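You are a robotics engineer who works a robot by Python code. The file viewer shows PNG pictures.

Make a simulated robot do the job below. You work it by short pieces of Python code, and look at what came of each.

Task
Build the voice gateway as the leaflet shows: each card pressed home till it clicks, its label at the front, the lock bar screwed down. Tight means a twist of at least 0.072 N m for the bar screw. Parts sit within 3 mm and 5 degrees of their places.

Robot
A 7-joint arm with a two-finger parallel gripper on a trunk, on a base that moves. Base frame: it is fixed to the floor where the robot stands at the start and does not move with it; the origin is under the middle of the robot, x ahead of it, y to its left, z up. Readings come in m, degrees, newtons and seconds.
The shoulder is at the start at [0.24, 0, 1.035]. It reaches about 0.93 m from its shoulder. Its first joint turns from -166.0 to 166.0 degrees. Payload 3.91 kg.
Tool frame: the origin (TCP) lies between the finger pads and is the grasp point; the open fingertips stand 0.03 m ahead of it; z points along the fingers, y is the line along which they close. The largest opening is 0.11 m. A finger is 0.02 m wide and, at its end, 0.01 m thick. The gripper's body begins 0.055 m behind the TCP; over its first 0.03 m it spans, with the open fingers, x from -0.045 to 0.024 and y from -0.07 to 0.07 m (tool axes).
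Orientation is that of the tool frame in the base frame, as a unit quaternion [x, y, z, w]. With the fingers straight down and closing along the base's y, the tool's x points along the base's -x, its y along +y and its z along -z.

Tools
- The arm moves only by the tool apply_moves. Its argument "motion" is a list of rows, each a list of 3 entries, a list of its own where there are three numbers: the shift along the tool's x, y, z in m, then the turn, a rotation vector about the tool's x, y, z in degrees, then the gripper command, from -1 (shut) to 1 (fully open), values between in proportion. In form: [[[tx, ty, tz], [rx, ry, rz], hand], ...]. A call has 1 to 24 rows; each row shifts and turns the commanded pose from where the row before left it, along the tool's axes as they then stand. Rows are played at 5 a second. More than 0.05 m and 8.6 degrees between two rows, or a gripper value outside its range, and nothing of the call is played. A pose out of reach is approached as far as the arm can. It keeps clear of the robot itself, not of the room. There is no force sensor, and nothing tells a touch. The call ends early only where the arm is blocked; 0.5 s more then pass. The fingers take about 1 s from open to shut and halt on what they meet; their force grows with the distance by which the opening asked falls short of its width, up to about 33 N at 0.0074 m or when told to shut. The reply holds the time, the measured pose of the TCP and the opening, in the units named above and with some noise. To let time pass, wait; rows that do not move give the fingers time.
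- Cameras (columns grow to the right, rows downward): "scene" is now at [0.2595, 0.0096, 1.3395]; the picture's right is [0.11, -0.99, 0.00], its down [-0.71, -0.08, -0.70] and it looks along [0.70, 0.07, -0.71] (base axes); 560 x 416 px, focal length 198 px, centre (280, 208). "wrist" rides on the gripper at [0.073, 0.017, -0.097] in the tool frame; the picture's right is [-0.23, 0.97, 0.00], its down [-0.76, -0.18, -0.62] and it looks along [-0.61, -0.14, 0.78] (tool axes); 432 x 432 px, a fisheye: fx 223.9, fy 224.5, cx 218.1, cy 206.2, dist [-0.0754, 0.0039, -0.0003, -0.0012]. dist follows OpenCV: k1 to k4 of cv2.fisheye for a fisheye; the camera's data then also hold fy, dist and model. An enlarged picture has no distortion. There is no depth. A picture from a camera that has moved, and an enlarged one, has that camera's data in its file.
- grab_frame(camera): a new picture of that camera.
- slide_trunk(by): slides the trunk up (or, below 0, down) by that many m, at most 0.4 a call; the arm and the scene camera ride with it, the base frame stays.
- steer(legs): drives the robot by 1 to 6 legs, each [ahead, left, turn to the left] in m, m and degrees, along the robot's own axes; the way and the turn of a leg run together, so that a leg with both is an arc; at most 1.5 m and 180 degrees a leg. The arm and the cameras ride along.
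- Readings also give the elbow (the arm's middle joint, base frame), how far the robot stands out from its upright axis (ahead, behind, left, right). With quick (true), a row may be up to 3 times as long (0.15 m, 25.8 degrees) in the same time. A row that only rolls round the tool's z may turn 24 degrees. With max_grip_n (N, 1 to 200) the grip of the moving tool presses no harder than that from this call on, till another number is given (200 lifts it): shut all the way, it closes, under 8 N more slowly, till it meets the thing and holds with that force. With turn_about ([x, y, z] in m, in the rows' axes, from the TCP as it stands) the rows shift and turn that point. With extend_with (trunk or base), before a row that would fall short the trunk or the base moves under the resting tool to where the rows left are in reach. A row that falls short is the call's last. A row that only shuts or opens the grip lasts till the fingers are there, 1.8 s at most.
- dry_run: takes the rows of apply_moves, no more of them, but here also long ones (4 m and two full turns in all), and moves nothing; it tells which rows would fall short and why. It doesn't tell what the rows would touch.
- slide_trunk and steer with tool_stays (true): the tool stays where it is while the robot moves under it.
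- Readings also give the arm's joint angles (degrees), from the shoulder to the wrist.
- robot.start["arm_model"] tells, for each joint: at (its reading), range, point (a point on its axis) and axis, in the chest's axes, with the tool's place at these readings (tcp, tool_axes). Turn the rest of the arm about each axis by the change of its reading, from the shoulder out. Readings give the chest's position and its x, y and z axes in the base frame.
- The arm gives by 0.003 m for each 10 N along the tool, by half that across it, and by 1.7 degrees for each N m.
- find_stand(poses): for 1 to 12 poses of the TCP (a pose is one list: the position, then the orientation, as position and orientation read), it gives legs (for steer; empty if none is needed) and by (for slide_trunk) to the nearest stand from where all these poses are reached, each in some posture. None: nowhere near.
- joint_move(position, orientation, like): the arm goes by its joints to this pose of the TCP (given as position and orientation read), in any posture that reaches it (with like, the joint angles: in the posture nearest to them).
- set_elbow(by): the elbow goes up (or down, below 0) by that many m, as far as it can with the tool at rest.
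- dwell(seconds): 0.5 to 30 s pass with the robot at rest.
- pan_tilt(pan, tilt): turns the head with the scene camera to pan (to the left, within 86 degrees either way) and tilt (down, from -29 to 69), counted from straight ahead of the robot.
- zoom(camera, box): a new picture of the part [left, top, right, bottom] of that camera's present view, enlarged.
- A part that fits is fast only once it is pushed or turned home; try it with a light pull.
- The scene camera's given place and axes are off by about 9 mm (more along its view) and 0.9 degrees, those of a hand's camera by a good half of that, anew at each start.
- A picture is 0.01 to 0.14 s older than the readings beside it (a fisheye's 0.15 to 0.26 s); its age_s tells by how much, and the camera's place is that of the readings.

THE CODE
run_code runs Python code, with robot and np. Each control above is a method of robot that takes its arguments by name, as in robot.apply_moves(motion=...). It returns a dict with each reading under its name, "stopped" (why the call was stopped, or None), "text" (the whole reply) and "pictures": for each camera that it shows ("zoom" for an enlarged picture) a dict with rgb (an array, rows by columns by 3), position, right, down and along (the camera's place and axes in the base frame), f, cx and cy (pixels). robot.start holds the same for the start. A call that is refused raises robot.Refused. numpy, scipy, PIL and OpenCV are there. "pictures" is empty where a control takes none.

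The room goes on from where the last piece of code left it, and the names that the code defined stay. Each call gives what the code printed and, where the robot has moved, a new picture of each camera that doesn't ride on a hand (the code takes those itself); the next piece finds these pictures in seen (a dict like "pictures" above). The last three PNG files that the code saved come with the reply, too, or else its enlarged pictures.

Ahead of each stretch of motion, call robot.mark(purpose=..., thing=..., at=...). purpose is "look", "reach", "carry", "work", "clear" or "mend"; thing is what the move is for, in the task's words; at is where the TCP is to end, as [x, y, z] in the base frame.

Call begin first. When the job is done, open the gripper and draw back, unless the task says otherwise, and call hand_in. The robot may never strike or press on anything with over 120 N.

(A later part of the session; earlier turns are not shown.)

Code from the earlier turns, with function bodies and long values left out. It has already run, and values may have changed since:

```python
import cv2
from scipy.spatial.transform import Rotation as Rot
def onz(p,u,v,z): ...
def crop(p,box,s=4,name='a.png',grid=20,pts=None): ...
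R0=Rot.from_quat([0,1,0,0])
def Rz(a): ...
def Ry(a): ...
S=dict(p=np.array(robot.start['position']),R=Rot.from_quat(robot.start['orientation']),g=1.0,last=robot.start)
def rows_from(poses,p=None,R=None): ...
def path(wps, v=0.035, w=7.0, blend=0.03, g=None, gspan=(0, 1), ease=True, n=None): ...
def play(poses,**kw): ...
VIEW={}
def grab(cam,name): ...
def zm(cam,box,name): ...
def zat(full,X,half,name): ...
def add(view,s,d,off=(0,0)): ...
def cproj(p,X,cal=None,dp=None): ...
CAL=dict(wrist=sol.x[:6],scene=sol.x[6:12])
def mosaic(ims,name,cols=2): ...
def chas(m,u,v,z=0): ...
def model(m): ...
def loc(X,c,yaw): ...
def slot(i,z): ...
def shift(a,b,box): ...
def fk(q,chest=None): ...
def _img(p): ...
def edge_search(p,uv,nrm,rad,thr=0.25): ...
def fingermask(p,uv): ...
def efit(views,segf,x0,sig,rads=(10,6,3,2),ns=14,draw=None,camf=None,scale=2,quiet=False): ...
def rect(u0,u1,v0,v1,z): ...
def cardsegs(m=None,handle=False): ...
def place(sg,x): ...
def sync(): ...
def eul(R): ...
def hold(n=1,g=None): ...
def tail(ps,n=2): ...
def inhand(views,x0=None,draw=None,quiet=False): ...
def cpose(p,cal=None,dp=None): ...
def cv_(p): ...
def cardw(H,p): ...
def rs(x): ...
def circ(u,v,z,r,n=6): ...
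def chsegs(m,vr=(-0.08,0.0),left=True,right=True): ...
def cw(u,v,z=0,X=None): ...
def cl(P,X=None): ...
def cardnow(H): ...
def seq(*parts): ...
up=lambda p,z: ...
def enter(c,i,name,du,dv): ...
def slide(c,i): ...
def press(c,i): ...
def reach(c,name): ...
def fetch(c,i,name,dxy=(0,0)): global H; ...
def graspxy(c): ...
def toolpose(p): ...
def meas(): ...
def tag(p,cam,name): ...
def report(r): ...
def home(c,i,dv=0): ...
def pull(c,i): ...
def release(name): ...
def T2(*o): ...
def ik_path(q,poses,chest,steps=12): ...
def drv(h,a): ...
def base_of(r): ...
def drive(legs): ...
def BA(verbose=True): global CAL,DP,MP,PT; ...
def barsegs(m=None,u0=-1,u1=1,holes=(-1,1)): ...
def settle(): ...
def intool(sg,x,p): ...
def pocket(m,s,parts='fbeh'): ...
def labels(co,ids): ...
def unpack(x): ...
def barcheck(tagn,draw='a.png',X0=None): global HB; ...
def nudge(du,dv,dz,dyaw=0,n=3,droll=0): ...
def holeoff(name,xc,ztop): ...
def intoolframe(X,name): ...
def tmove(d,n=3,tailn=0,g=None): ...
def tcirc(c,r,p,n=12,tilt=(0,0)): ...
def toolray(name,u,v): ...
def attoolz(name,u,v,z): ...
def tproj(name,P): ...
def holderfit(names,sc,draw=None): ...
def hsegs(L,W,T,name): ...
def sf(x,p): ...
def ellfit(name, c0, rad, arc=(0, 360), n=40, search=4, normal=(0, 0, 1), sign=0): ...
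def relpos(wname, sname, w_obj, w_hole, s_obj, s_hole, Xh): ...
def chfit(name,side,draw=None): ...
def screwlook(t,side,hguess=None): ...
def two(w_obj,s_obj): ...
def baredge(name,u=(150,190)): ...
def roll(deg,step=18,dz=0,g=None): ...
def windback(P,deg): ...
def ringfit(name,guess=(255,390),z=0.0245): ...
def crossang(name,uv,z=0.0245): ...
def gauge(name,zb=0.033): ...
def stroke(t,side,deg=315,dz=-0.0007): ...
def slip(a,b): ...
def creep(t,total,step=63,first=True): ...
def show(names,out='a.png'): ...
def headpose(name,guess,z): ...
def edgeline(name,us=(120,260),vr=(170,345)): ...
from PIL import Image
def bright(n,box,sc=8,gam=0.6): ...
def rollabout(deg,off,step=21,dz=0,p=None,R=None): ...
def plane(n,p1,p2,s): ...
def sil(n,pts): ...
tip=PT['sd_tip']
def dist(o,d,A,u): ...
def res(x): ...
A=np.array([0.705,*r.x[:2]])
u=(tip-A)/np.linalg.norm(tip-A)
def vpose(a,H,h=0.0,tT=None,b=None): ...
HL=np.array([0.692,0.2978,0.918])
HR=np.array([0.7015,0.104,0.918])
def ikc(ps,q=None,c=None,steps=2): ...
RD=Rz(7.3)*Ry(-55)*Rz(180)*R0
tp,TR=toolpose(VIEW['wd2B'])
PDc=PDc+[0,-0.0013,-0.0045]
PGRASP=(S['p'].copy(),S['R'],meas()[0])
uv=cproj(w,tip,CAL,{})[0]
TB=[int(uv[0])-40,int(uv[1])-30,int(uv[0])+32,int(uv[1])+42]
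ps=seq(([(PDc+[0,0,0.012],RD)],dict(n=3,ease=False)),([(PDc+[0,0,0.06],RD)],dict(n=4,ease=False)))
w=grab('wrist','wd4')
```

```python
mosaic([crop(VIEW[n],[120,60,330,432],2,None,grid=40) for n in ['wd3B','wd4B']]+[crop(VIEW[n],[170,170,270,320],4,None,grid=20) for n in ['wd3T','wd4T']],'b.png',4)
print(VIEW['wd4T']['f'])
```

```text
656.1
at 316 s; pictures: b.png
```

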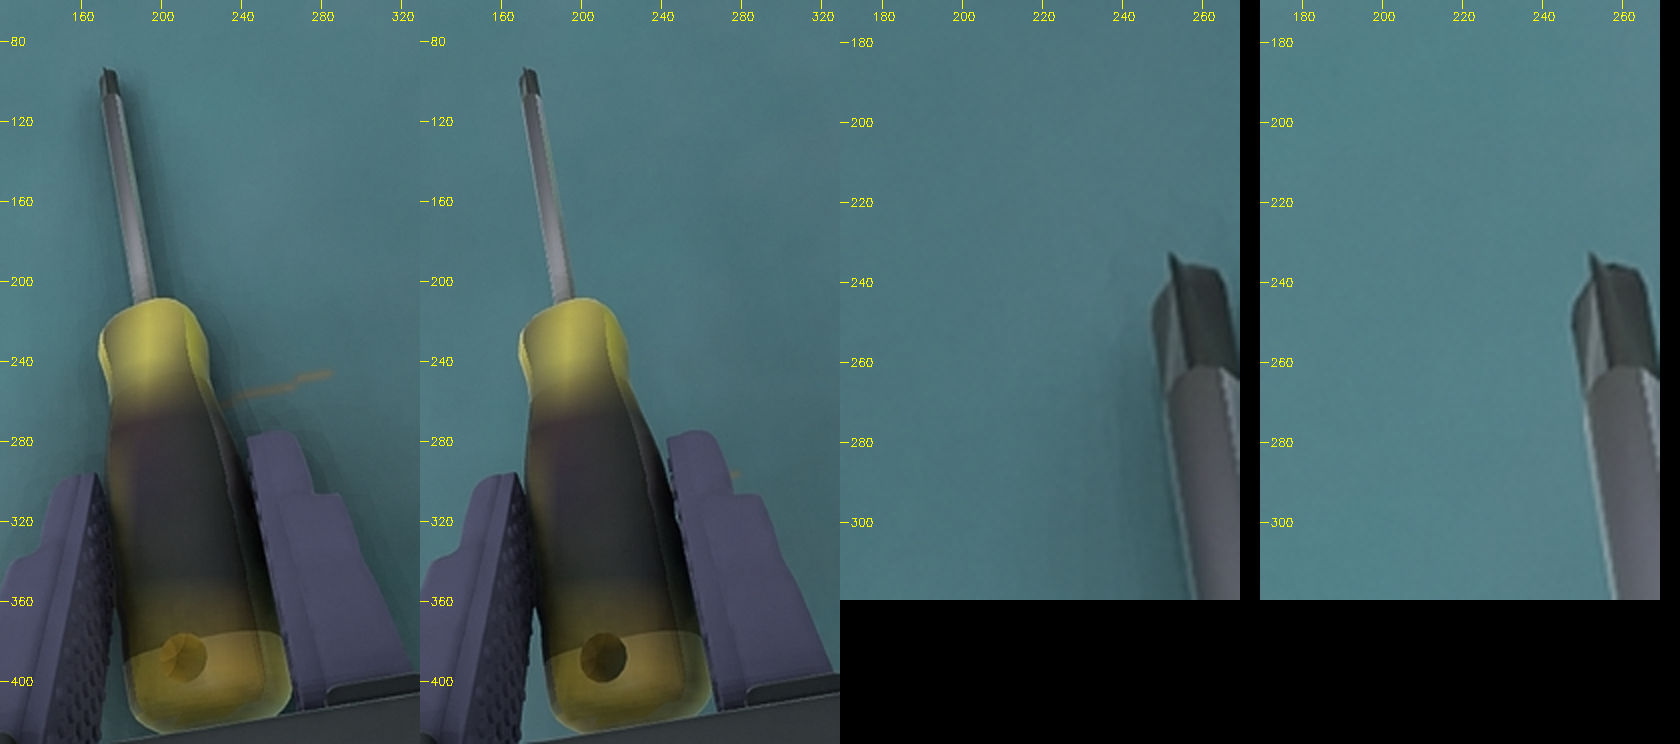

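```python
names=list(VIEW); i=names.index('j8S'); print(names[i:i+45])
tp3,TR3=toolpose(VIEW['wd3B'])
tipW=onz(cv_(VIEW['wd3T']),257.5,237,0.7853); tipT=TR3.inv().apply(tipW-tp3); print('tip',tipW,tipT)
# handle centre line from silhouettes
def midray(n,a,b):
    o,d1=toolray(n,*a); o,d2=toolray(n,*b); d=d1+d2; return o,d/np.linalg.norm(d),np.arccos(d1@d2)/2
for a,b,z in [((169.3,236),(223.3,226),0.7945),((173,310),(245,296),0.7975),((181,395),(263,380),0.8003)]:
    o,d,h=midray('wd4B',a,b); ow=tp3+TR3.apply(o); dw=TR3.apply(d); L=(z-ow[2])/dw[2]; print((o+d*L).round(4),'r',round(L*np.sin(h),4))
def topview(n,cT,half=0.0055,N=330):
    # rectify round a point (tool frame of that view), base axes: up=+x, left=+y
    tp,TR=toolpose(VIEW[n]); c=tp+TR.apply(cT); g=np.linspace(half,-half,N); Xg,Yg=np.meshgrid(g,g,indexing='ij')
    P=np.c_[c[0]+Xg.ravel(),c[1]+Yg.ravel(),np.full(N*N,c[2])]; uv=cproj(VIEW[n],P,CAL,{}).astype(np.float32)
    im=cv2.remap(VIEW[n]['rgb'].astype(np.uint8),uv[:,0].reshape(N,N),uv[:,1].reshape(N,N),cv2.INTER_CUBIC)
    im=(np.clip(im/255*1.5,0,1)**0.8*255).astype(np.uint8).copy()
    for a in range(0,360,15):
        r1,r2=(0.80,0.98) if a%45==0 else (0.9,0.98); ca,sa=np.cos(np.radians(a)),np.sin(np.radians(a))
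        cv2.line(im,(int(N/2-sa*r1*N/2),int(N/2-ca*r1*N/2)),(int(N/2-sa*r2*N/2),int(N/2-ca*r2*N/2)),(255,255,0),1)
    return im
ims=[]
for n in ['r20S','j8S']:
    uvr,rr=ringfit(n,(252,380),0.027); ims.append(topview(n,attoolz(n,*uvr,0.027))); print(n,uvr,rr)
mosaic(ims,'a.png')
```

```text
['j8S', 'j8A', 'sj8', 'sj8S', 'j9_0', 'j9_1', 'j9_2', 'j10_0', 'j10_1', 'j10_2', 'j11', 'j11A', 'j12', 'j12A', 'k1A', 'k1S', 'sk1', 'sk1C', 'k2S', 'k3S', 'k4S', 'm1S', 'm1A', 'sm1', 'sm1S', 'm2S', 'm2A', 'sm2', 'sm2S', 'm3S', 'm3A', 'sm3', 'sm3S', 'm4S', 'm4A', 'sm4', 'sm4S', 'r10S', 'r10A', 'sr10', 'sr10S', 'w_r10', 's_r10', 'r11S', 'r11A']
tip [0.8565 0.7113 0.7853] [ 0.0801 -0.0022  0.1561]
[ 0.0246 -0.0005  0.0607] r 0.0135
[0.0036 0.0005 0.0253] r 0.0162
[-0.0163  0.0007 -0.008 ] r 0.0165
r20S [255.2298 383.0915] 0.0029016482414371096
j8S [260.1286 370.5389] 0.0028652695030036645
at 316 s; pictures: a.png
```

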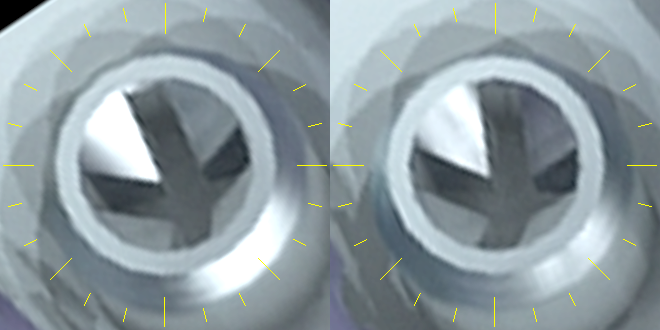

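```python
ims=[]
for n in ['j10_2','j11','j12']:
    try:
        uvr,rr=ringfit(n,(255,372),0.029); ims.append(topview(n,attoolz(n,*uvr,0.029))); print(n,uvr,rr,eul(toolpose(VIEW[n])[1]))
    except Exception as e: print(n,e)
H0=np.array([0.0036,0.0005,0.0253]); H1=np.array([-0.0163,0.0007,-0.008])
dT=tipT-0.5*(H0+H1); dT/=np.linalg.norm(dT); print('dT',dT,np.degrees(np.arctan2(dT[0],dT[2])))
# hole on the handle's skin
o,d=toolray('wd4B',210.5,388.3); 
ts=np.linspace(0.05,0.2,3000); Pp=o+ts[:,None]*d; rel=Pp-tipT; rad=rel-(rel@dT)[:,None]*dT; i=np.argmax(np.linalg.norm(rad,axis=1)<0.0163)
e2=np.array([0,1.,0]); e2-=dT*(e2@dT); e2/=np.linalg.norm(e2); e1=np.cross(e2,dT); print('e1',e1,'hole angle',np.degrees(np.arctan2(rad[i]@e2,rad[i]@e1)),rel[i]@dT)
uv=cproj(VIEW['wd4'],toolpose(VIEW['wd4'])[0]+toolpose(VIEW['wd4'])[1].apply(tipT),CAL,{})[0]; print(uv)
TB=[int(uv[0])-22,int(uv[1])-22,int(uv[0])+22,int(uv[1])+22]; zm('wrist',TB,'wd4U'); print(TB,VIEW['wd4U']['f'])
uvT=tproj('wd4U',tipT)[0]; print(uvT)
def bladepts(n,phi,r=0.0028):
    P=[]
    for k in range(4):
        a=np.radians(phi+90*k); e=np.cos(a)*e1+np.sin(a)*e2
        P+=[tipT-dT*s+e*r for s in (0.004,0.013)]
    return tproj(n,np.array(P))
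l,t_=int(uvT[0])-40,int(uvT[1])-25
ims.append(crop(VIEW['wd4U'],[l,t_,l+80,t_+100],7,None,grid=10,pts=list(bladepts('wd4U',-22))+[uvT]))
mosaic(ims,'a.png',4)
```

```text
j10_2 [256.3953 378.9333] 0.002943889276911021 [ 0.02  0.09 81.06]
j11 [256.018  377.3494] 0.0029637400083533452 [ 0.22  0.41 68.36]
j12 [242. 389.] 0.0029 [ 0.22  0.12 68.36]
dT [ 0.5056 -0.0166  0.8626] 30.377897604719045
e1 [ 0.8627 -0.     -0.5057] hole angle -7.705463710358617 -0.1939837789296903
[196.786   57.2349]
[174, 35, 218, 79] 1078.6
[235.7646 249.633 ]
at 316 s; pictures: none, as the robot has not moved
```

```python
mosaic(ims[:3],'a.png',3); Image.fromarray(ims[3]).save('b.png')
```

```text
at 316 s; pictures: a.png, b.png
```

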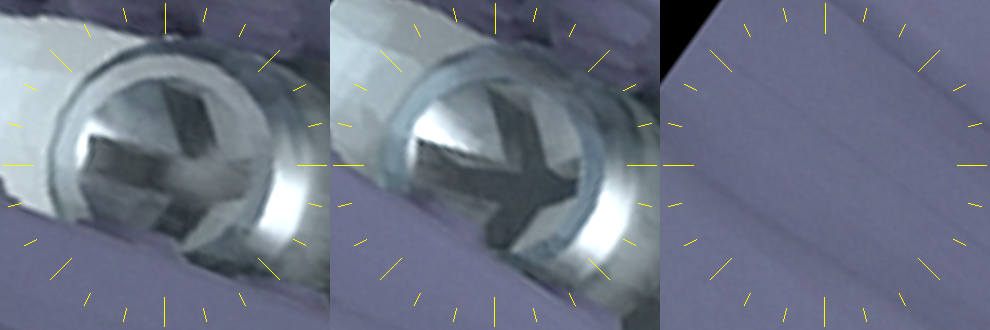

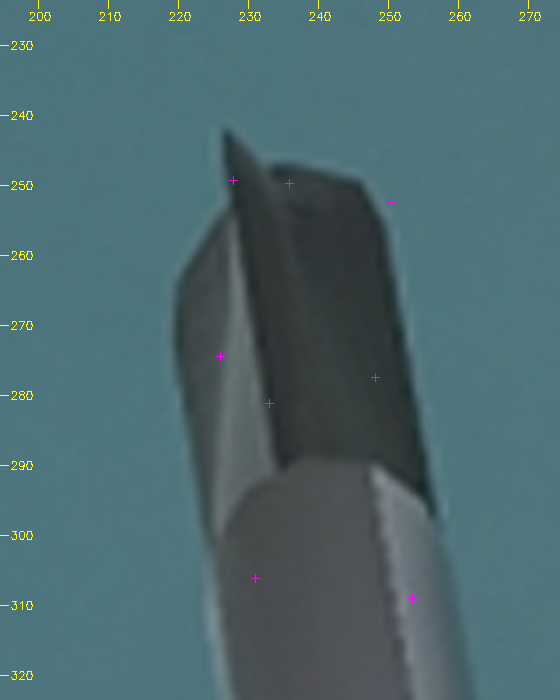

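```python
tipT=tipT+[0,-0.0004,0]; dT=tipT-0.5*(H0+H1); dT/=np.linalg.norm(dT)
e2=np.array([0,1.,0]); e2-=dT*(e2@dT); e2/=np.linalg.norm(e2); e1=np.cross(e2,dT)
def RV(a):  # tool orientation with the screwdriver upright, fingers heading a
    M=np.c_[e1,e2,dT]; return Rz(a)*R0*Rot.from_matrix(M).inv()
def vp(a,X): R=RV(a); return (np.array(X)-R.apply(tipT),R)
print(RV(0).apply(dT),RV(0).as_matrix().round(3))
q=S['last']['joint angles']; ch=np.array(S['last']['chest position'])
def carry(P0,afin,Xf,n=8):
    out=[]; Pf,Rf=vp(afin,Xf); beta=30.4
    Rn=lambda s:Rz(7.3+s*(afin-187.3))*Ry(-55+s*(55+beta))*Rz(180)*R0
    corr=Rn(1).inv()*Rf
    for s in np.linspace(0,1,n+1)[1:]:
        out.append((P0*(1-s)+Pf*s+[0,0,0.05*np.sin(np.pi*s)],Rn(s)*Rot.from_rotvec(corr.as_rotvec()*s)))
    return out
for dz in (0,0.06,0.12):
    c=ch+[0,0,dz]; P0=S['p']+[0,0,dz]
    for afin in (159,69):
        ps=carry(P0,afin,HL+[0,0,0.025])
        o=ik_path(q,ps+[vp(afin,HL)],c,steps=3); o2=ik_path(o[-1][0],[vp(afin-20,HL),vp(afin-40,HL)],c,steps=4)
        o3=ik_path(o2[-1][0],[vp(afin-40,HL+[0,0,0.03]),vp(94,HR+[0,0,0.03]),vp(94,HR),vp(54,HR)],c,steps=6)
        print(dz,afin,'worst %.0f'%min(x[2] for x in o),o[-1][0].round(0),'turn',[('%.0f'%x[2]) for x in o2],o2[-1][0].round(0),'right %.0f'%min(x[2] for x in o3),o3[-2][0].round(0))
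        if dz==0.12 and afin==159:
            for (p,R),x in zip(ps,o): print('    ',p.round(3),'tip',(p+R.apply(tipT)).round(3),x[0].round(0),x[3].round(2))
```

```text
[ 0.  0. -1.] [[-0.863  0.     0.506]
 [ 0.01   1.     0.016]
 [-0.506  0.019 -0.863]]
0 159 worst -4 [ 56. 114. -78.  90. -37. 115.  70.] turn ['3', '8'] [ 69. 115. -75.  98. -32.  96. 101.] right 9 [ 83. 109. -74.  86. -40. 103. 102.]
0 69 worst 8 [ 79. 104. -60. 115. -50.  82. 157.] turn ['-2', '-18'] [ 98. 130. -62. 126. -47.  55. 190.] right -16 [ 83. 107. -72.  86. -42. 105. 104.]
0.06 159 worst 1 [ 57. 109. -81.  96. -42. 110.  70.] turn ['7', '13'] [ 70. 111. -79. 104. -37.  91. 100.] right 13 [ 85. 106. -79.  91. -43.  97. 100.]
0.06 69 worst 10 [ 80.  99. -66. 121. -56.  78. 157.] turn ['-4', '-21'] [ 96. 129. -69. 133. -54.  47. 193.] right -19 [ 85. 103. -76.  91. -46.  99. 102.]
0.12 159 worst 5 [ 57. 104. -84. 100. -47. 106.  70.] turn ['11', '18'] [ 70. 106. -84. 108. -42.  86.  99.] right 17 [ 86. 102. -84.  95. -47.  92.  98.]
     [0.687 0.639 1.019] tip [0.852 0.652 0.964] [   9.  107.  -97.  123. -121.   92.  114.] [0.64 0.29 1.25]
     [0.689 0.59  1.053] tip [0.842 0.592 0.967] [  18.  107.  -88.  124. -106.   92.  107.] [0.63 0.24 1.26]
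     [0.691 0.541 1.08 ] tip [0.825 0.534 0.968] [ 27. 106. -80. 122. -93.  94.  99.] [0.62 0.18 1.26]
     [0.693 0.491 1.101] tip [0.804 0.479 0.965] [ 34. 105. -75. 119. -82.  97.  93.] [0.6  0.14 1.25]
     [0.695 0.442 1.114] tip [0.778 0.428 0.96 ] [ 41. 104. -73. 115. -72. 100.  88.] [0.58 0.11 1.25]
     [0.697 0.393 1.12 ] tip [0.75  0.38  0.953] [ 47. 103. -73. 110. -63. 103.  83.] [0.56 0.08 1.24]
     [0.699 0.344 1.12 ] tip [0.721 0.337 0.947] [ 52. 103. -76. 105. -54. 106.  78.] [0.54 0.06 1.24]
     [0.701 0.295 1.118] tip [0.692 0.298 0.943] [ 56. 103. -80.  98. -47. 110.  72.] [0.52 0.04 1.24]
0.12 69 worst 11 [ 81.  94. -73. 125. -64.  74. 157.] turn ['-6', '-28'] [ 92. 126. -79. 137. -66.  41. 200.] right -26 [ 86. 100. -82.  95. -49.  94. 100.]
at 316 s; pictures: none, as the robot has not moved
```

```python
m0=meas()[0]
robot.mark(purpose='carry',thing='screwdriver',at=[float(x) for x in vp(159,HL+[0,0,0.03])[0]])
r=robot.slide_trunk(by=0.125); S['last']=r; print(r['text']); TRUNK=0.125
S['p']=S['p']+[0,0,0.125]; print(meas()[0]-m0)
wps=carry(S['p'],159,HL+[0,0,0.028])
ps=path(wps,v=0.035,w=7,blend=0.02); print(len(ps)); ikc(ps)
txt=robot.dry_run(motion=rows_from(ps))['text']; print(txt)
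if 'every row is in reach' in txt:
    play(ps); settle()
    def sdlook(t,H,half=30):
        zm('wrist',TB2,t+'U'); s=grab('scene','s'+t); zat(cv_(s),np.array(H)+[0,0,0.012],35,'s'+t+'S')
    TB2=[165,18,229,82]
    sdlook('t1',HL); grab('wrist','t1')
    mosaic([crop(VIEW['t1U'],[0,0,432,432],2,None,grid=20),crop(VIEW['st1S'],[190,90,370,300],4,None,grid=20)],'a.png')
```

```text
t: 317.8
position: [0.6841, 0.6877, 0.9935]
orientation: [0.886, 0.055, 0.46, -0.027]
gripper_width: 0.0325
joint angles: [-1.5, 105.6, -107.1, 119.7, -134.0, 93.0, 120.1]
elbow: [0.6454, 0.3563, 1.2425]
trunk travel left (down, up): [-0.674, 0.008]
robot x, y, heading: [0.0561, 0.3117, 0.4]
stands out: [0.663, 0.34, 0.427, 0.34]
chest position: [0.1969, 0.3102, 1.1584]
chest axes: [[1.0, 0.0062, -0.0002], [-0.0062, 1.0, -0.0001], [0.0002, 0.0001, 1.0]]
head pan, tilt: [6.1, 45.3]
[-0.0001  0.0001  0.1237]
15
margin 7 err 0.0000 [ 57. 105. -82.  98. -46. 108.  71.] elbow [0.52 0.04 1.25]
every row is in reach
t 321.1 stop None tcp [0.6998 0.2944 1.1274] d(mm) [-1.6 -0.5  6.2] drot [-0.1  -0.07  0.24] w 0.0323 q [57.3, 106.1, -82.6, 98.1, -44.9, 108.0, 69.8]
t 321.6 stop None tcp [0.7    0.2948 1.1273] d(mm) [-1.5 -0.1  6.2] drot [-0.16 -0.14  0.26] w 0.0323 q [57.2, 106.1, -82.6, 98.2, -45.0, 107.9, 69.9]
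at 322 s; pictures: scene, a.png
```

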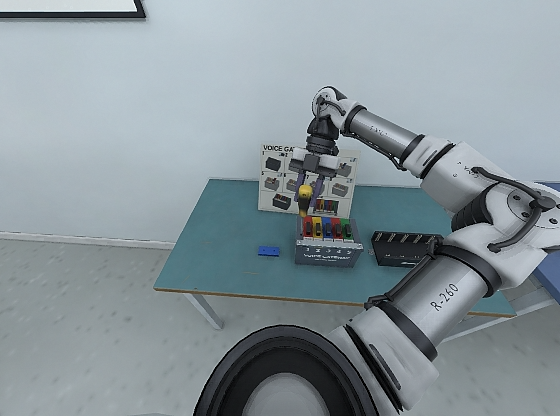

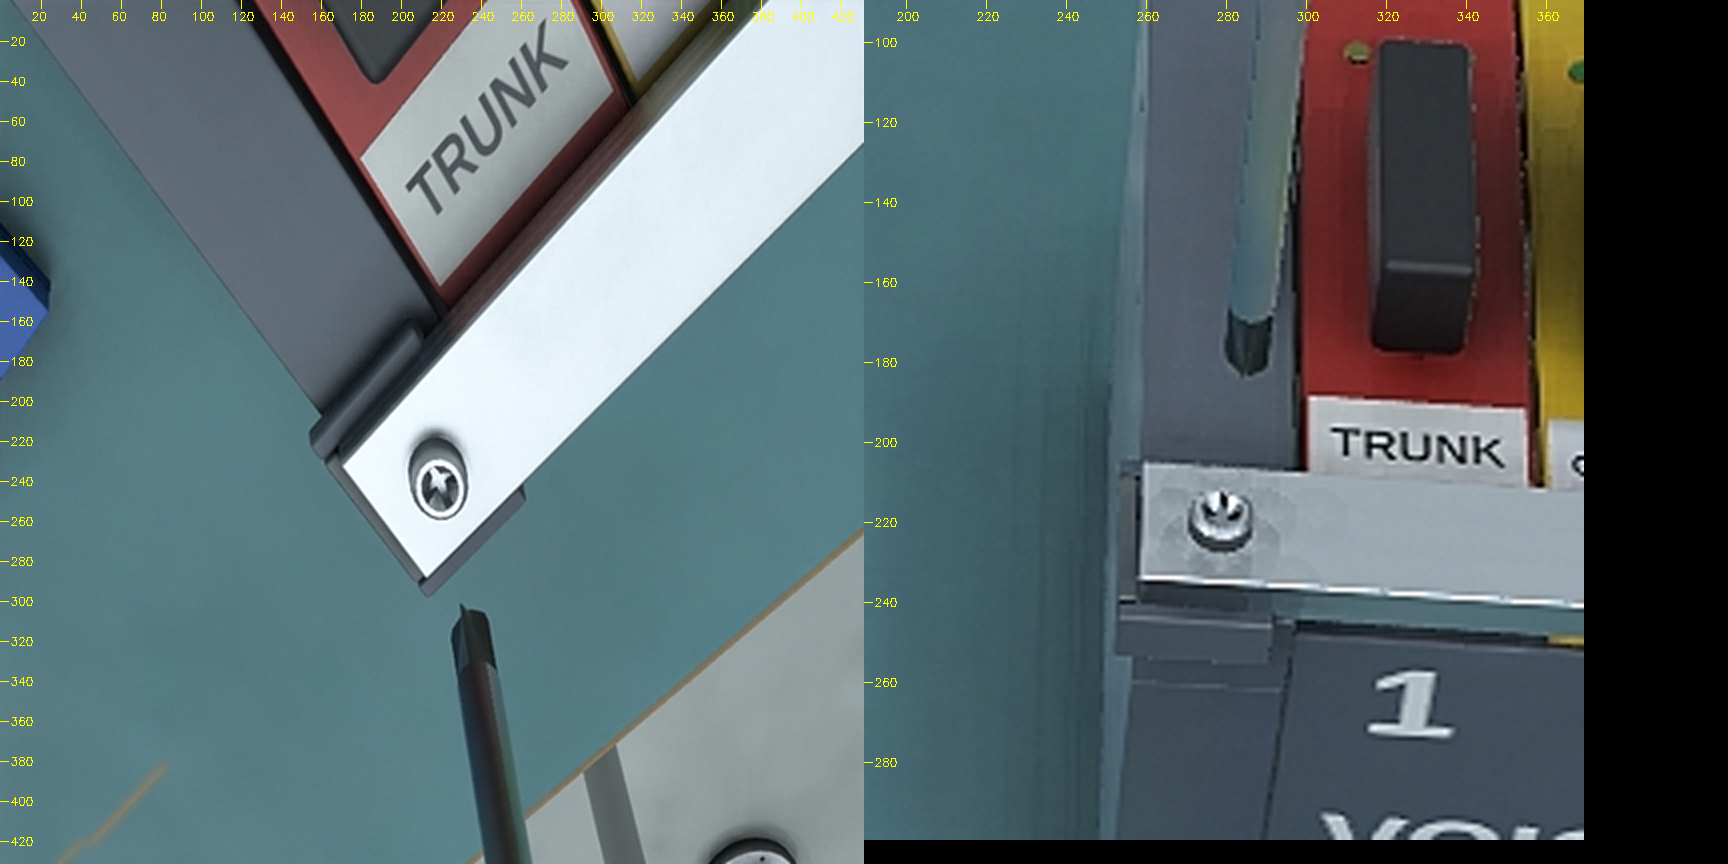

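```python
HLt=np.array([0.692,0.2978,0.921]); HRt=np.array([0.7015,0.104,0.921])
zm('wrist',[174,35,218,79],'t1V')
print('tip pred',tproj('t1V',tipT),tproj('t1U',tipT))
mosaic([crop(VIEW['t1V'],[170,110,290,300],5,None,grid=10),crop(VIEW['st1S'],[260,160,305,235],12,None,grid=5)],'a.png')
d=relpos('t1U','st1S',(234.5,305.5),(220,244),(285.3,183.5),(278.8,217.3),HLt)
```

```text
tip pred [[233.6283 250.3151]] [[232.9262 307.5957]]
two views (mm) [-0.27 -1.21 32.27]
  wrist ray at height 0 [-15.59   6.72   0.  ]
  wrist ray at height 2 [-14.64   6.23   2.  ]
  wrist ray at height 3 [-14.17   5.98   3.  ]
  wrist ray at height 4 [-13.69   5.74   4.  ]
  wrist ray at height 5 [-13.22   5.49   5.  ]
  wrist ray at height 6 [-12.74   5.25   6.  ]
at 322 s; pictures: a.png
```

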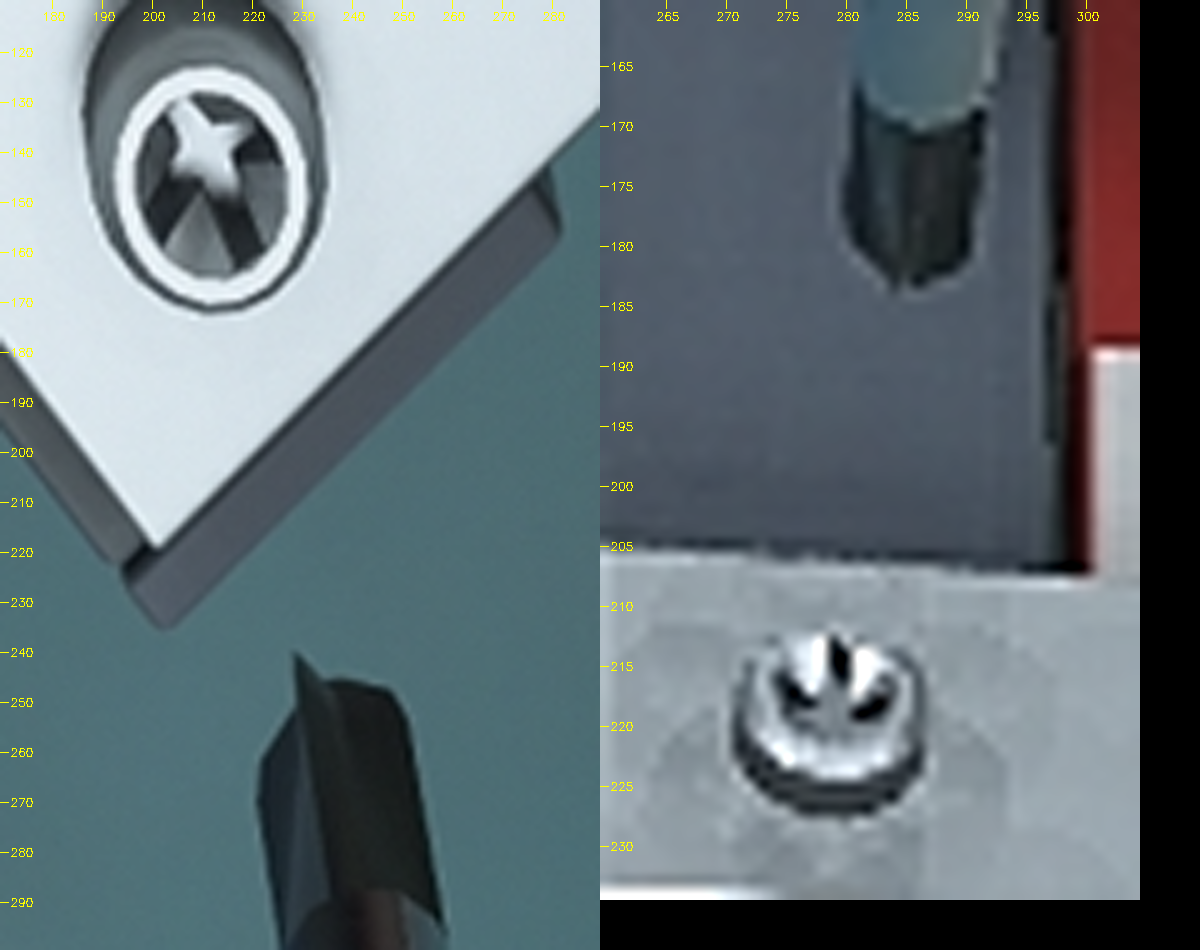

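```python
import io,contextlib
def rel2(w,s,wt,wh,st,sh,H):
    with contextlib.redirect_stdout(io.StringIO()): d=relpos(w,s,wt,wh,st,sh,H)
    print('tip - head (mm)',(d*1e3).round(2)); return d
d=rel2('t1V','st1S',(234.5,247),(211.8,146.6),(285,182),(278.8,217),HLt)
tp,TR=toolpose(VIEW['t1V']); hz=TR.inv().apply(HLt-tp); o,dd=toolray('t1V',211.8,146.6); cT=o+dd*np.linalg.norm(hz-o)
tv=topview('t1V',cT)
robot.mark(purpose='reach',thing='left bar screw',at=[float(x) for x in vp(159,HLt)[0]])
P1=S['p']-d+[0,0,0.004]
play(seq(([(P1+[0,0,0.008],S['R'])],dict(n=2,ease=False)),([(P1,S['R'])],dict(n=3,ease=False)))); settle()
def sdlook(t,H):
    zm('wrist',[174,35,218,79],t+'V'); s=grab('scene','s'+t); a=zat(cv_(s),np.array(H),35,'s'+t+'S'); u,v=[int(x) for x in cproj(a,np.array(H),CAL,{})[0]]
    return [crop(VIEW[t+'V'],[190,180,280,300],7,None,grid=10),crop(a,[u-22,v-40,u+23,v+25],12,None,grid=5)]
mosaic(sdlook('t2',HLt)+[tv],'a.png',3)
```

```text
tip - head (mm) [ 0.06 -1.15 32.79]
t 323.1 stop None tcp [0.7017 0.2945 1.0998] d(mm) [ 0.3 -1.6  7.4] drot [-0.04  0.07  0.08] w 0.0323 q [57.2, 104.1, -84.7, 99.5, -47.4, 105.9, 69.5]
t 323.6 stop None tcp [0.701  0.2952 1.1006] d(mm) [-0.4 -0.8  8.2] drot [ 0.   -0.08  0.18] w 0.0323 q [57.1, 104.2, -84.6, 99.4, -47.3, 105.9, 69.5]
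at 324 s; pictures: scene, a.png
```

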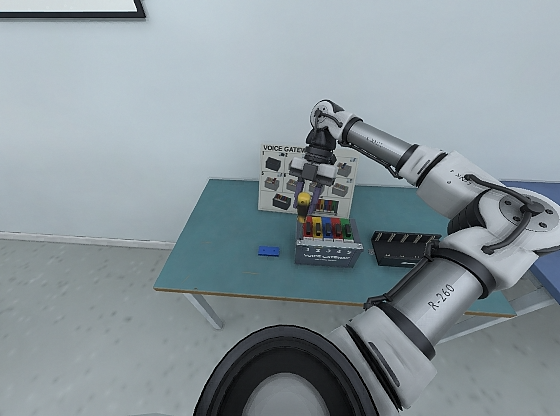

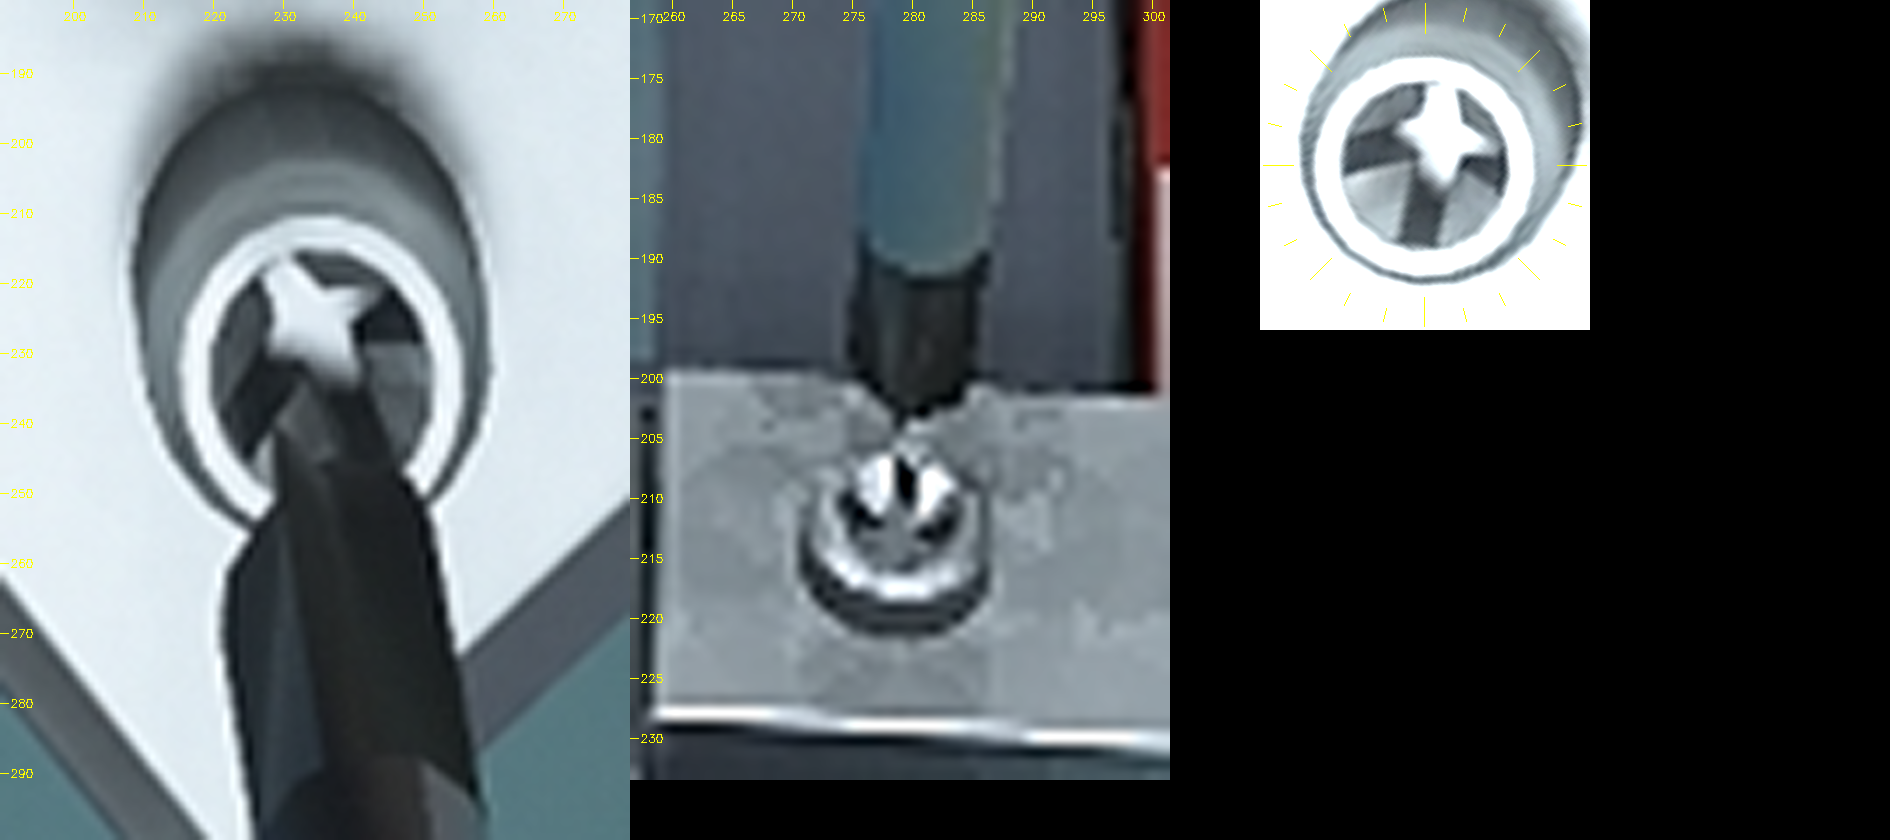

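```python
d=rel2('t2V','st2S',(234.5,247),(235.5,233.3),(280,202),(278.9,211.3),HLt)
def tipnow(): return S['p']+S['R'].apply(tipT)
AH=161
T1=tipnow()-d
robot.mark(purpose='work',thing='left bar screw',at=[float(x) for x in vp(AH,HLt-[0,0,0.003])[0]])
ps=seq(([vp(AH,T1+[0,0,0.002])],dict(n=2,ease=False)),([vp(AH,T1+[0,0,-0.003])],dict(n=3,ease=False)))
play(ps); settle()
mosaic(sdlook('t3',HLt),'a.png',2)
```

```text
tip - head (mm) [ 1.59 -0.15  6.64]
t 324.8 stop None tcp [0.6999 0.2954 1.0917] d(mm) [ 0.  -1.1  8.9] drot [-0.06 -0.16 -0.06] w 0.0323 q [57.2, 106.6, -87.7, 100.2, -46.4, 103.5, 66.0]
t 325.3 stop None tcp [0.6997 0.2953 1.0917] d(mm) [-0.1 -1.2  8.9] drot [-0.02 -0.19 -0.06] w 0.0323 q [57.2, 106.6, -87.7, 100.2, -46.4, 103.5, 66.0]
at 325 s; pictures: scene, a.png
```

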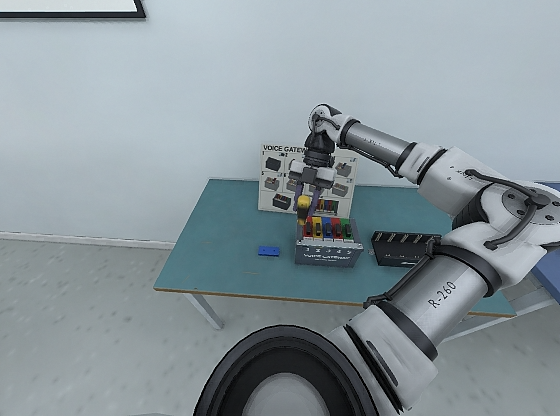

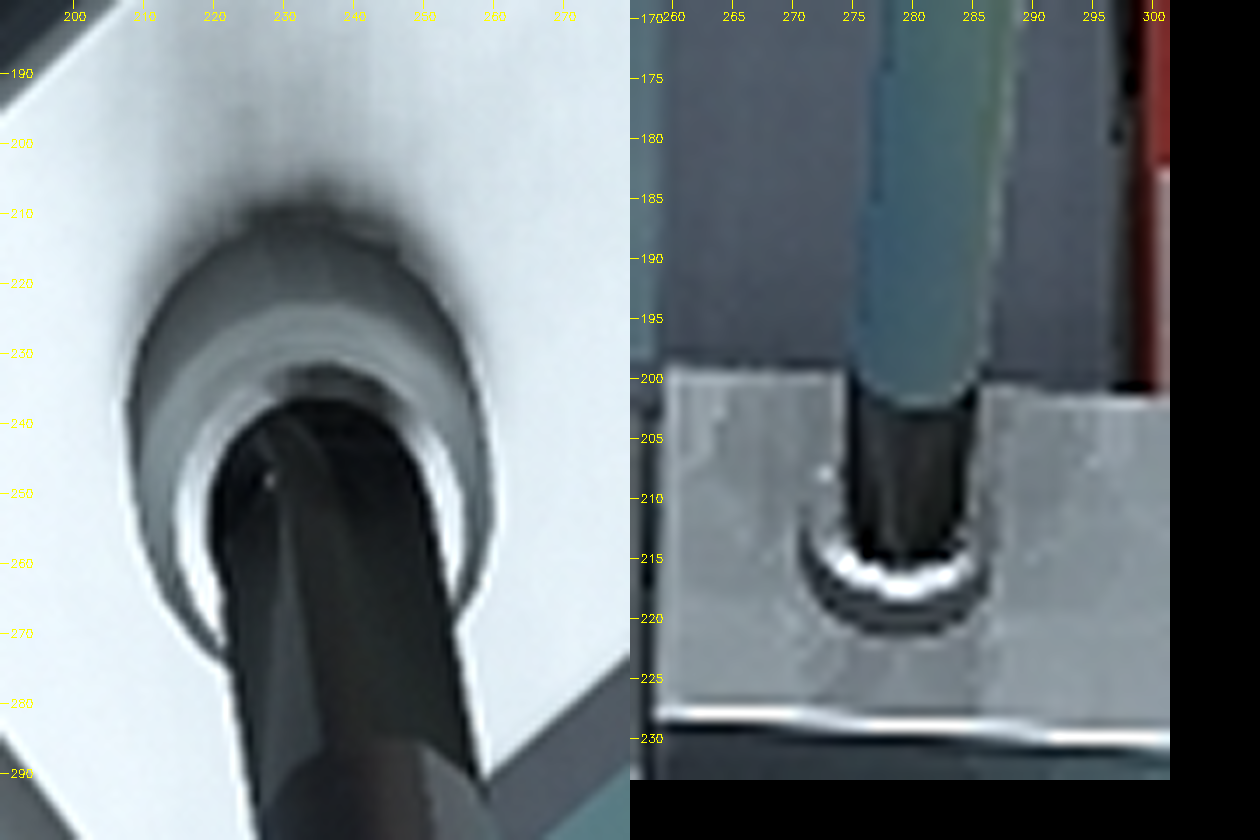

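```python
TL=tipnow()+[0,0,-0.004]
play(path([vp(AH,TL)],n=3,ease=False)); settle()
def twlook(t,H):
    zm('wrist',[174,35,218,79],t+'V'); zm('wrist',[195,200,267,272],t+'H'); s=grab('scene','s'+t); a=zat(cv_(s),np.array(H),35,'s'+t+'S'); u,v=[int(x) for x in cproj(a,np.array(H),CAL,{})[0]]
    lift=lambda im:(np.clip(im/255*1.6,0,1)**0.7*255).astype(np.uint8)
    return [lift(crop(VIEW[t+'V'],[200,200,275,305],5,None,grid=10)),crop(VIEW[t+'H'],[0,0,432,432],1.2,None,grid=40),crop(a,[u-16,v-25,u+17,v+18],12,None,grid=5)]
i0=twlook('t4',HLt)
def turn(a0,a1,T,step=4):
    n=int(np.ceil(abs(a1-a0)/step)); return [(*vp(a,T),-1.0) for a in np.linspace(a0,a1,n+1)[1:]]
play(turn(AH,AH-12,TL)); settle(); AH-=12
i1=twlook('t5',HLt)
mosaic(i0+i1,'a.png',3)
```

```text
t 326.0 stop None tcp [0.7    0.295  1.0918] d(mm) [ 0.1 -1.5 13. ] drot [ 0.04 -0.01  0.03] w 0.0323 q [57.0, 106.5, -87.9, 100.0, -46.4, 103.6, 65.9]
t 326.5 stop None tcp [0.7002 0.2949 1.0917] d(mm) [ 0.3 -1.6 13. ] drot [0.06 0.07 0.04] w 0.0323 q [57.0, 106.5, -87.9, 99.9, -46.4, 103.6, 65.9]
t 327.4 stop None tcp [0.6985 0.2938 1.0911] d(mm) [-0.6 -0.8 12.4] drot [0.27 0.03 0.56] w 0.0323 q [60.2, 106.9, -88.0, 101.2, -43.9, 98.7, 74.0]
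t 327.9 stop None tcp [0.699  0.2948 1.0918] d(mm) [-0.1  0.2 13.1] drot [0.2  0.22 0.44] w 0.0323 q [60.2, 107.0, -88.0, 101.2, -43.8, 98.7, 74.2]
at 328 s; pictures: scene, a.png
```

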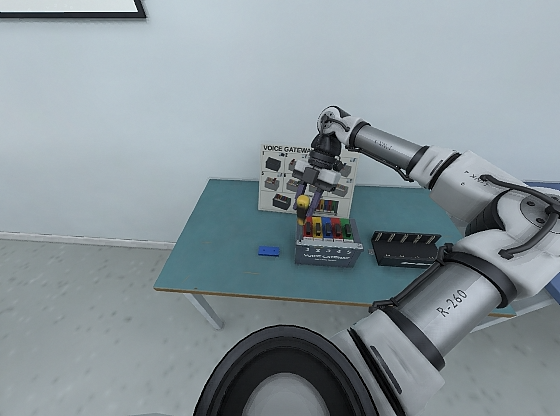

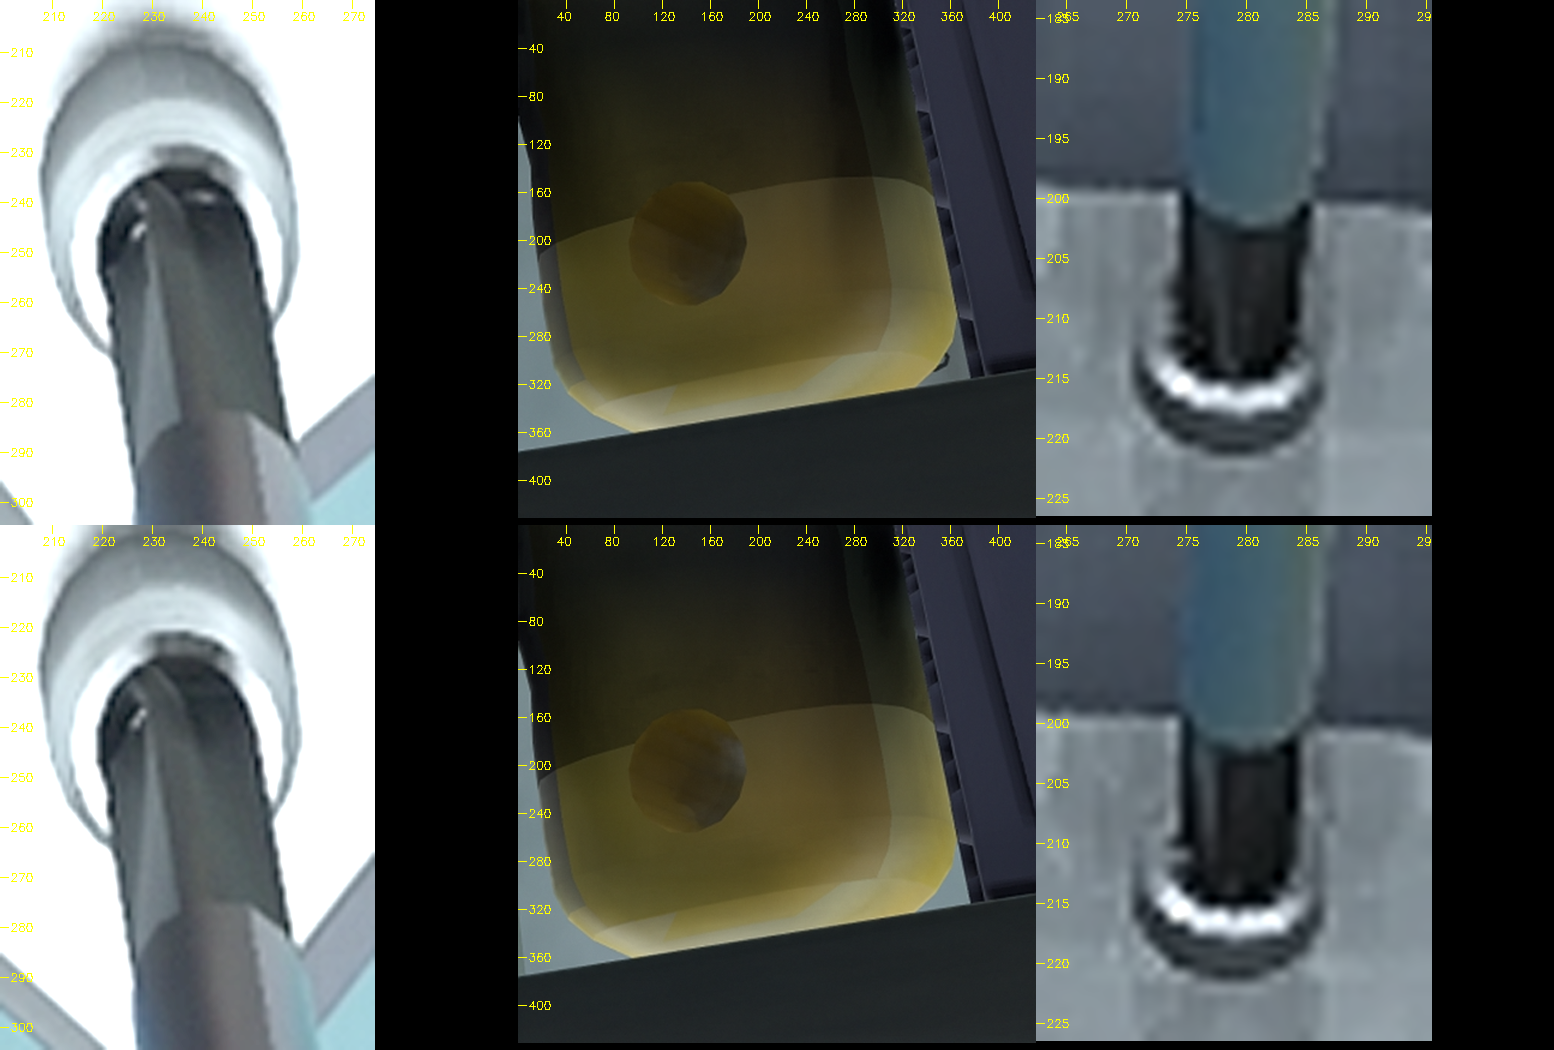

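```python
def lag(n=6):
    L=[]
    for i in range(n):
        p,R=meas(); L.append(np.r_[(p-S['p'])*1e3,np.degrees((R*S['R'].inv()).as_rotvec())])
    L=np.array(L); print('lag',L.mean(0).round(2),'sd',L.std(0).round(2)); return L.mean(0)
lag()
play(turn(AH,AH-12,TL)); settle(); AH-=12; lag()
i2=twlook('t6',HLt)
mosaic(i1+i2,'a.png',3)
```

```text
lag [-0.1   0.17 13.07  0.2   0.22  0.44] sd [0. 0. 0. 0. 0. 0.]
t 328.8 stop None tcp [0.6979 0.293  1.0909] d(mm) [-0.2  0.1 12.2] drot [0.24 0.16 1.07] w 0.0323 q [63.7, 107.8, -88.0, 103.4, -42.0, 93.1, 82.4]
t 329.3 stop None tcp [0.6991 0.2935 1.0913] d(mm) [ 1.1  0.6 12.5] drot [0.26 0.2  0.67] w 0.0323 q [63.8, 107.8, -88.0, 103.4, -41.9, 93.0, 82.6]
lag [ 1.11  0.61 12.53  0.26  0.2   0.67] sd [0. 0. 0. 0. 0. 0.]
at 329 s; pictures: scene, a.png
```

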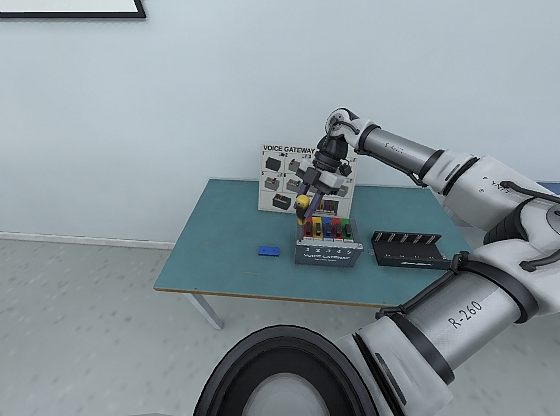

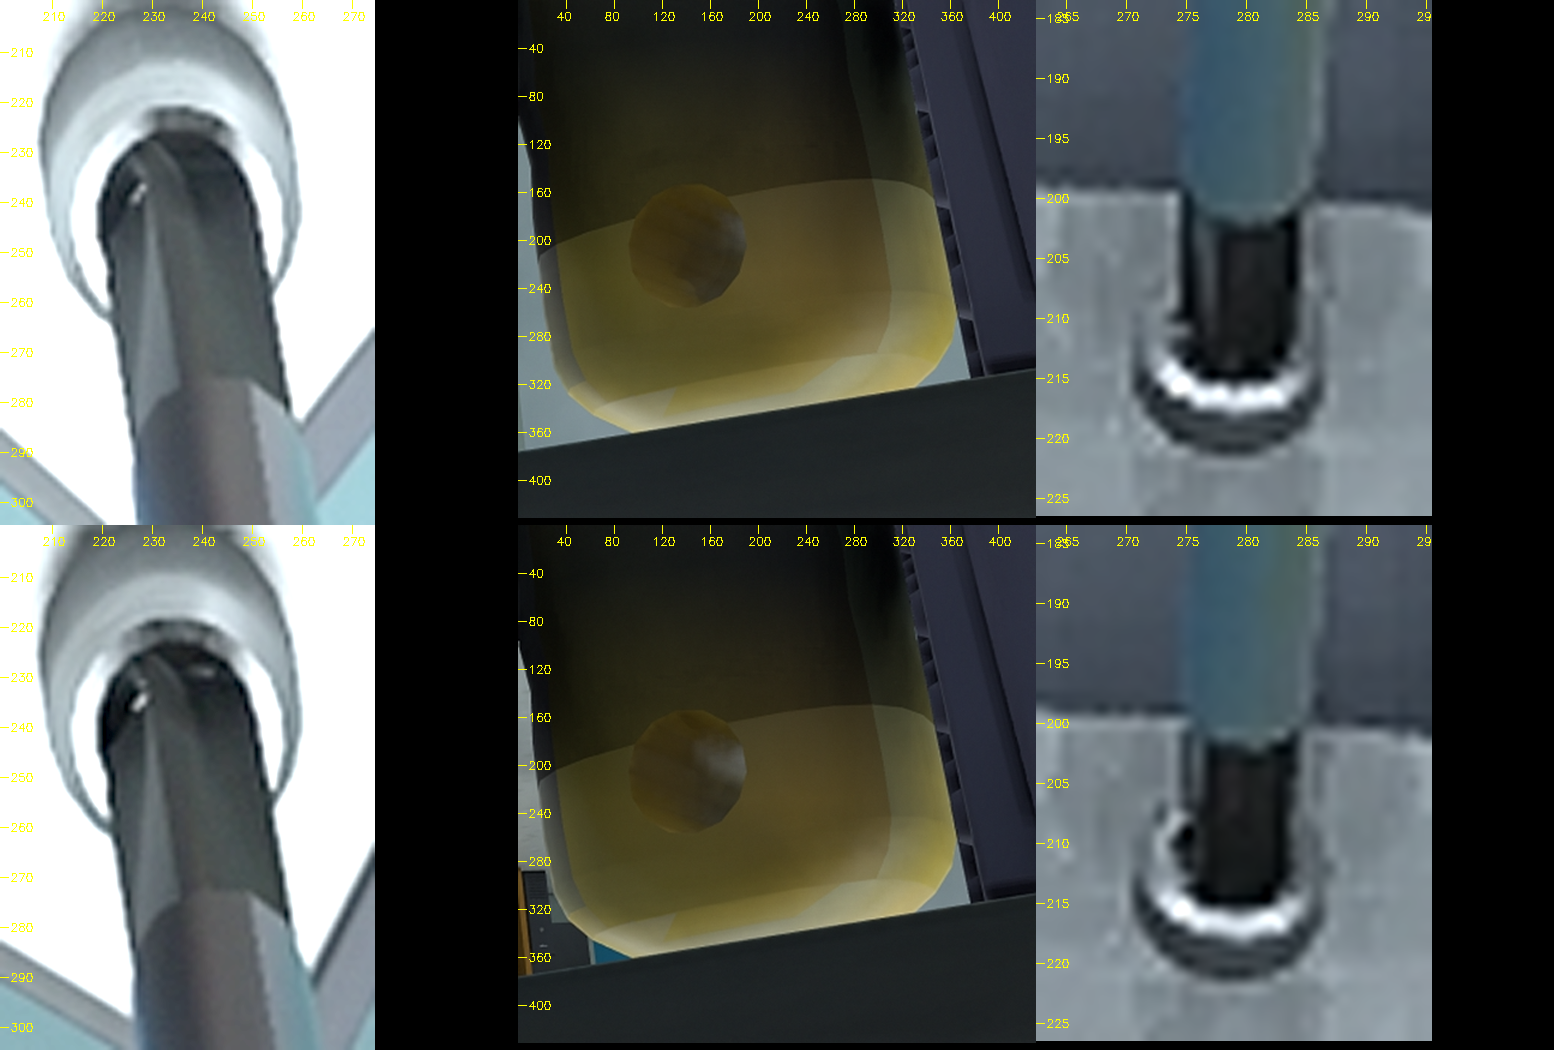

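```python
play(turn(AH,AH-10,TL,step=3.4)); settle(); AH-=10; lag(1)
i3=twlook('t7',HLt)
mosaic(i2+i3,'a.png',3)
```

```text
t 330.2 stop None tcp [0.6978 0.2926 1.0911] d(mm) [ 1.   0.9 12.4] drot [ 0.31 -0.13  1.17] w 0.0323 q [67.1, 108.7, -87.9, 105.9, -40.9, 87.7, 89.5]
t 330.7 stop None tcp [0.698  0.2927 1.0911] d(mm) [ 1.2  1.1 12.4] drot [ 0.26 -0.05  1.05] w 0.0323 q [67.0, 108.7, -87.9, 105.8, -40.8, 87.7, 89.7]
lag [ 1.21  1.09 12.39  0.26 -0.05  1.05] sd [0. 0. 0. 0. 0. 0.]
at 331 s; pictures: scene, a.png
```

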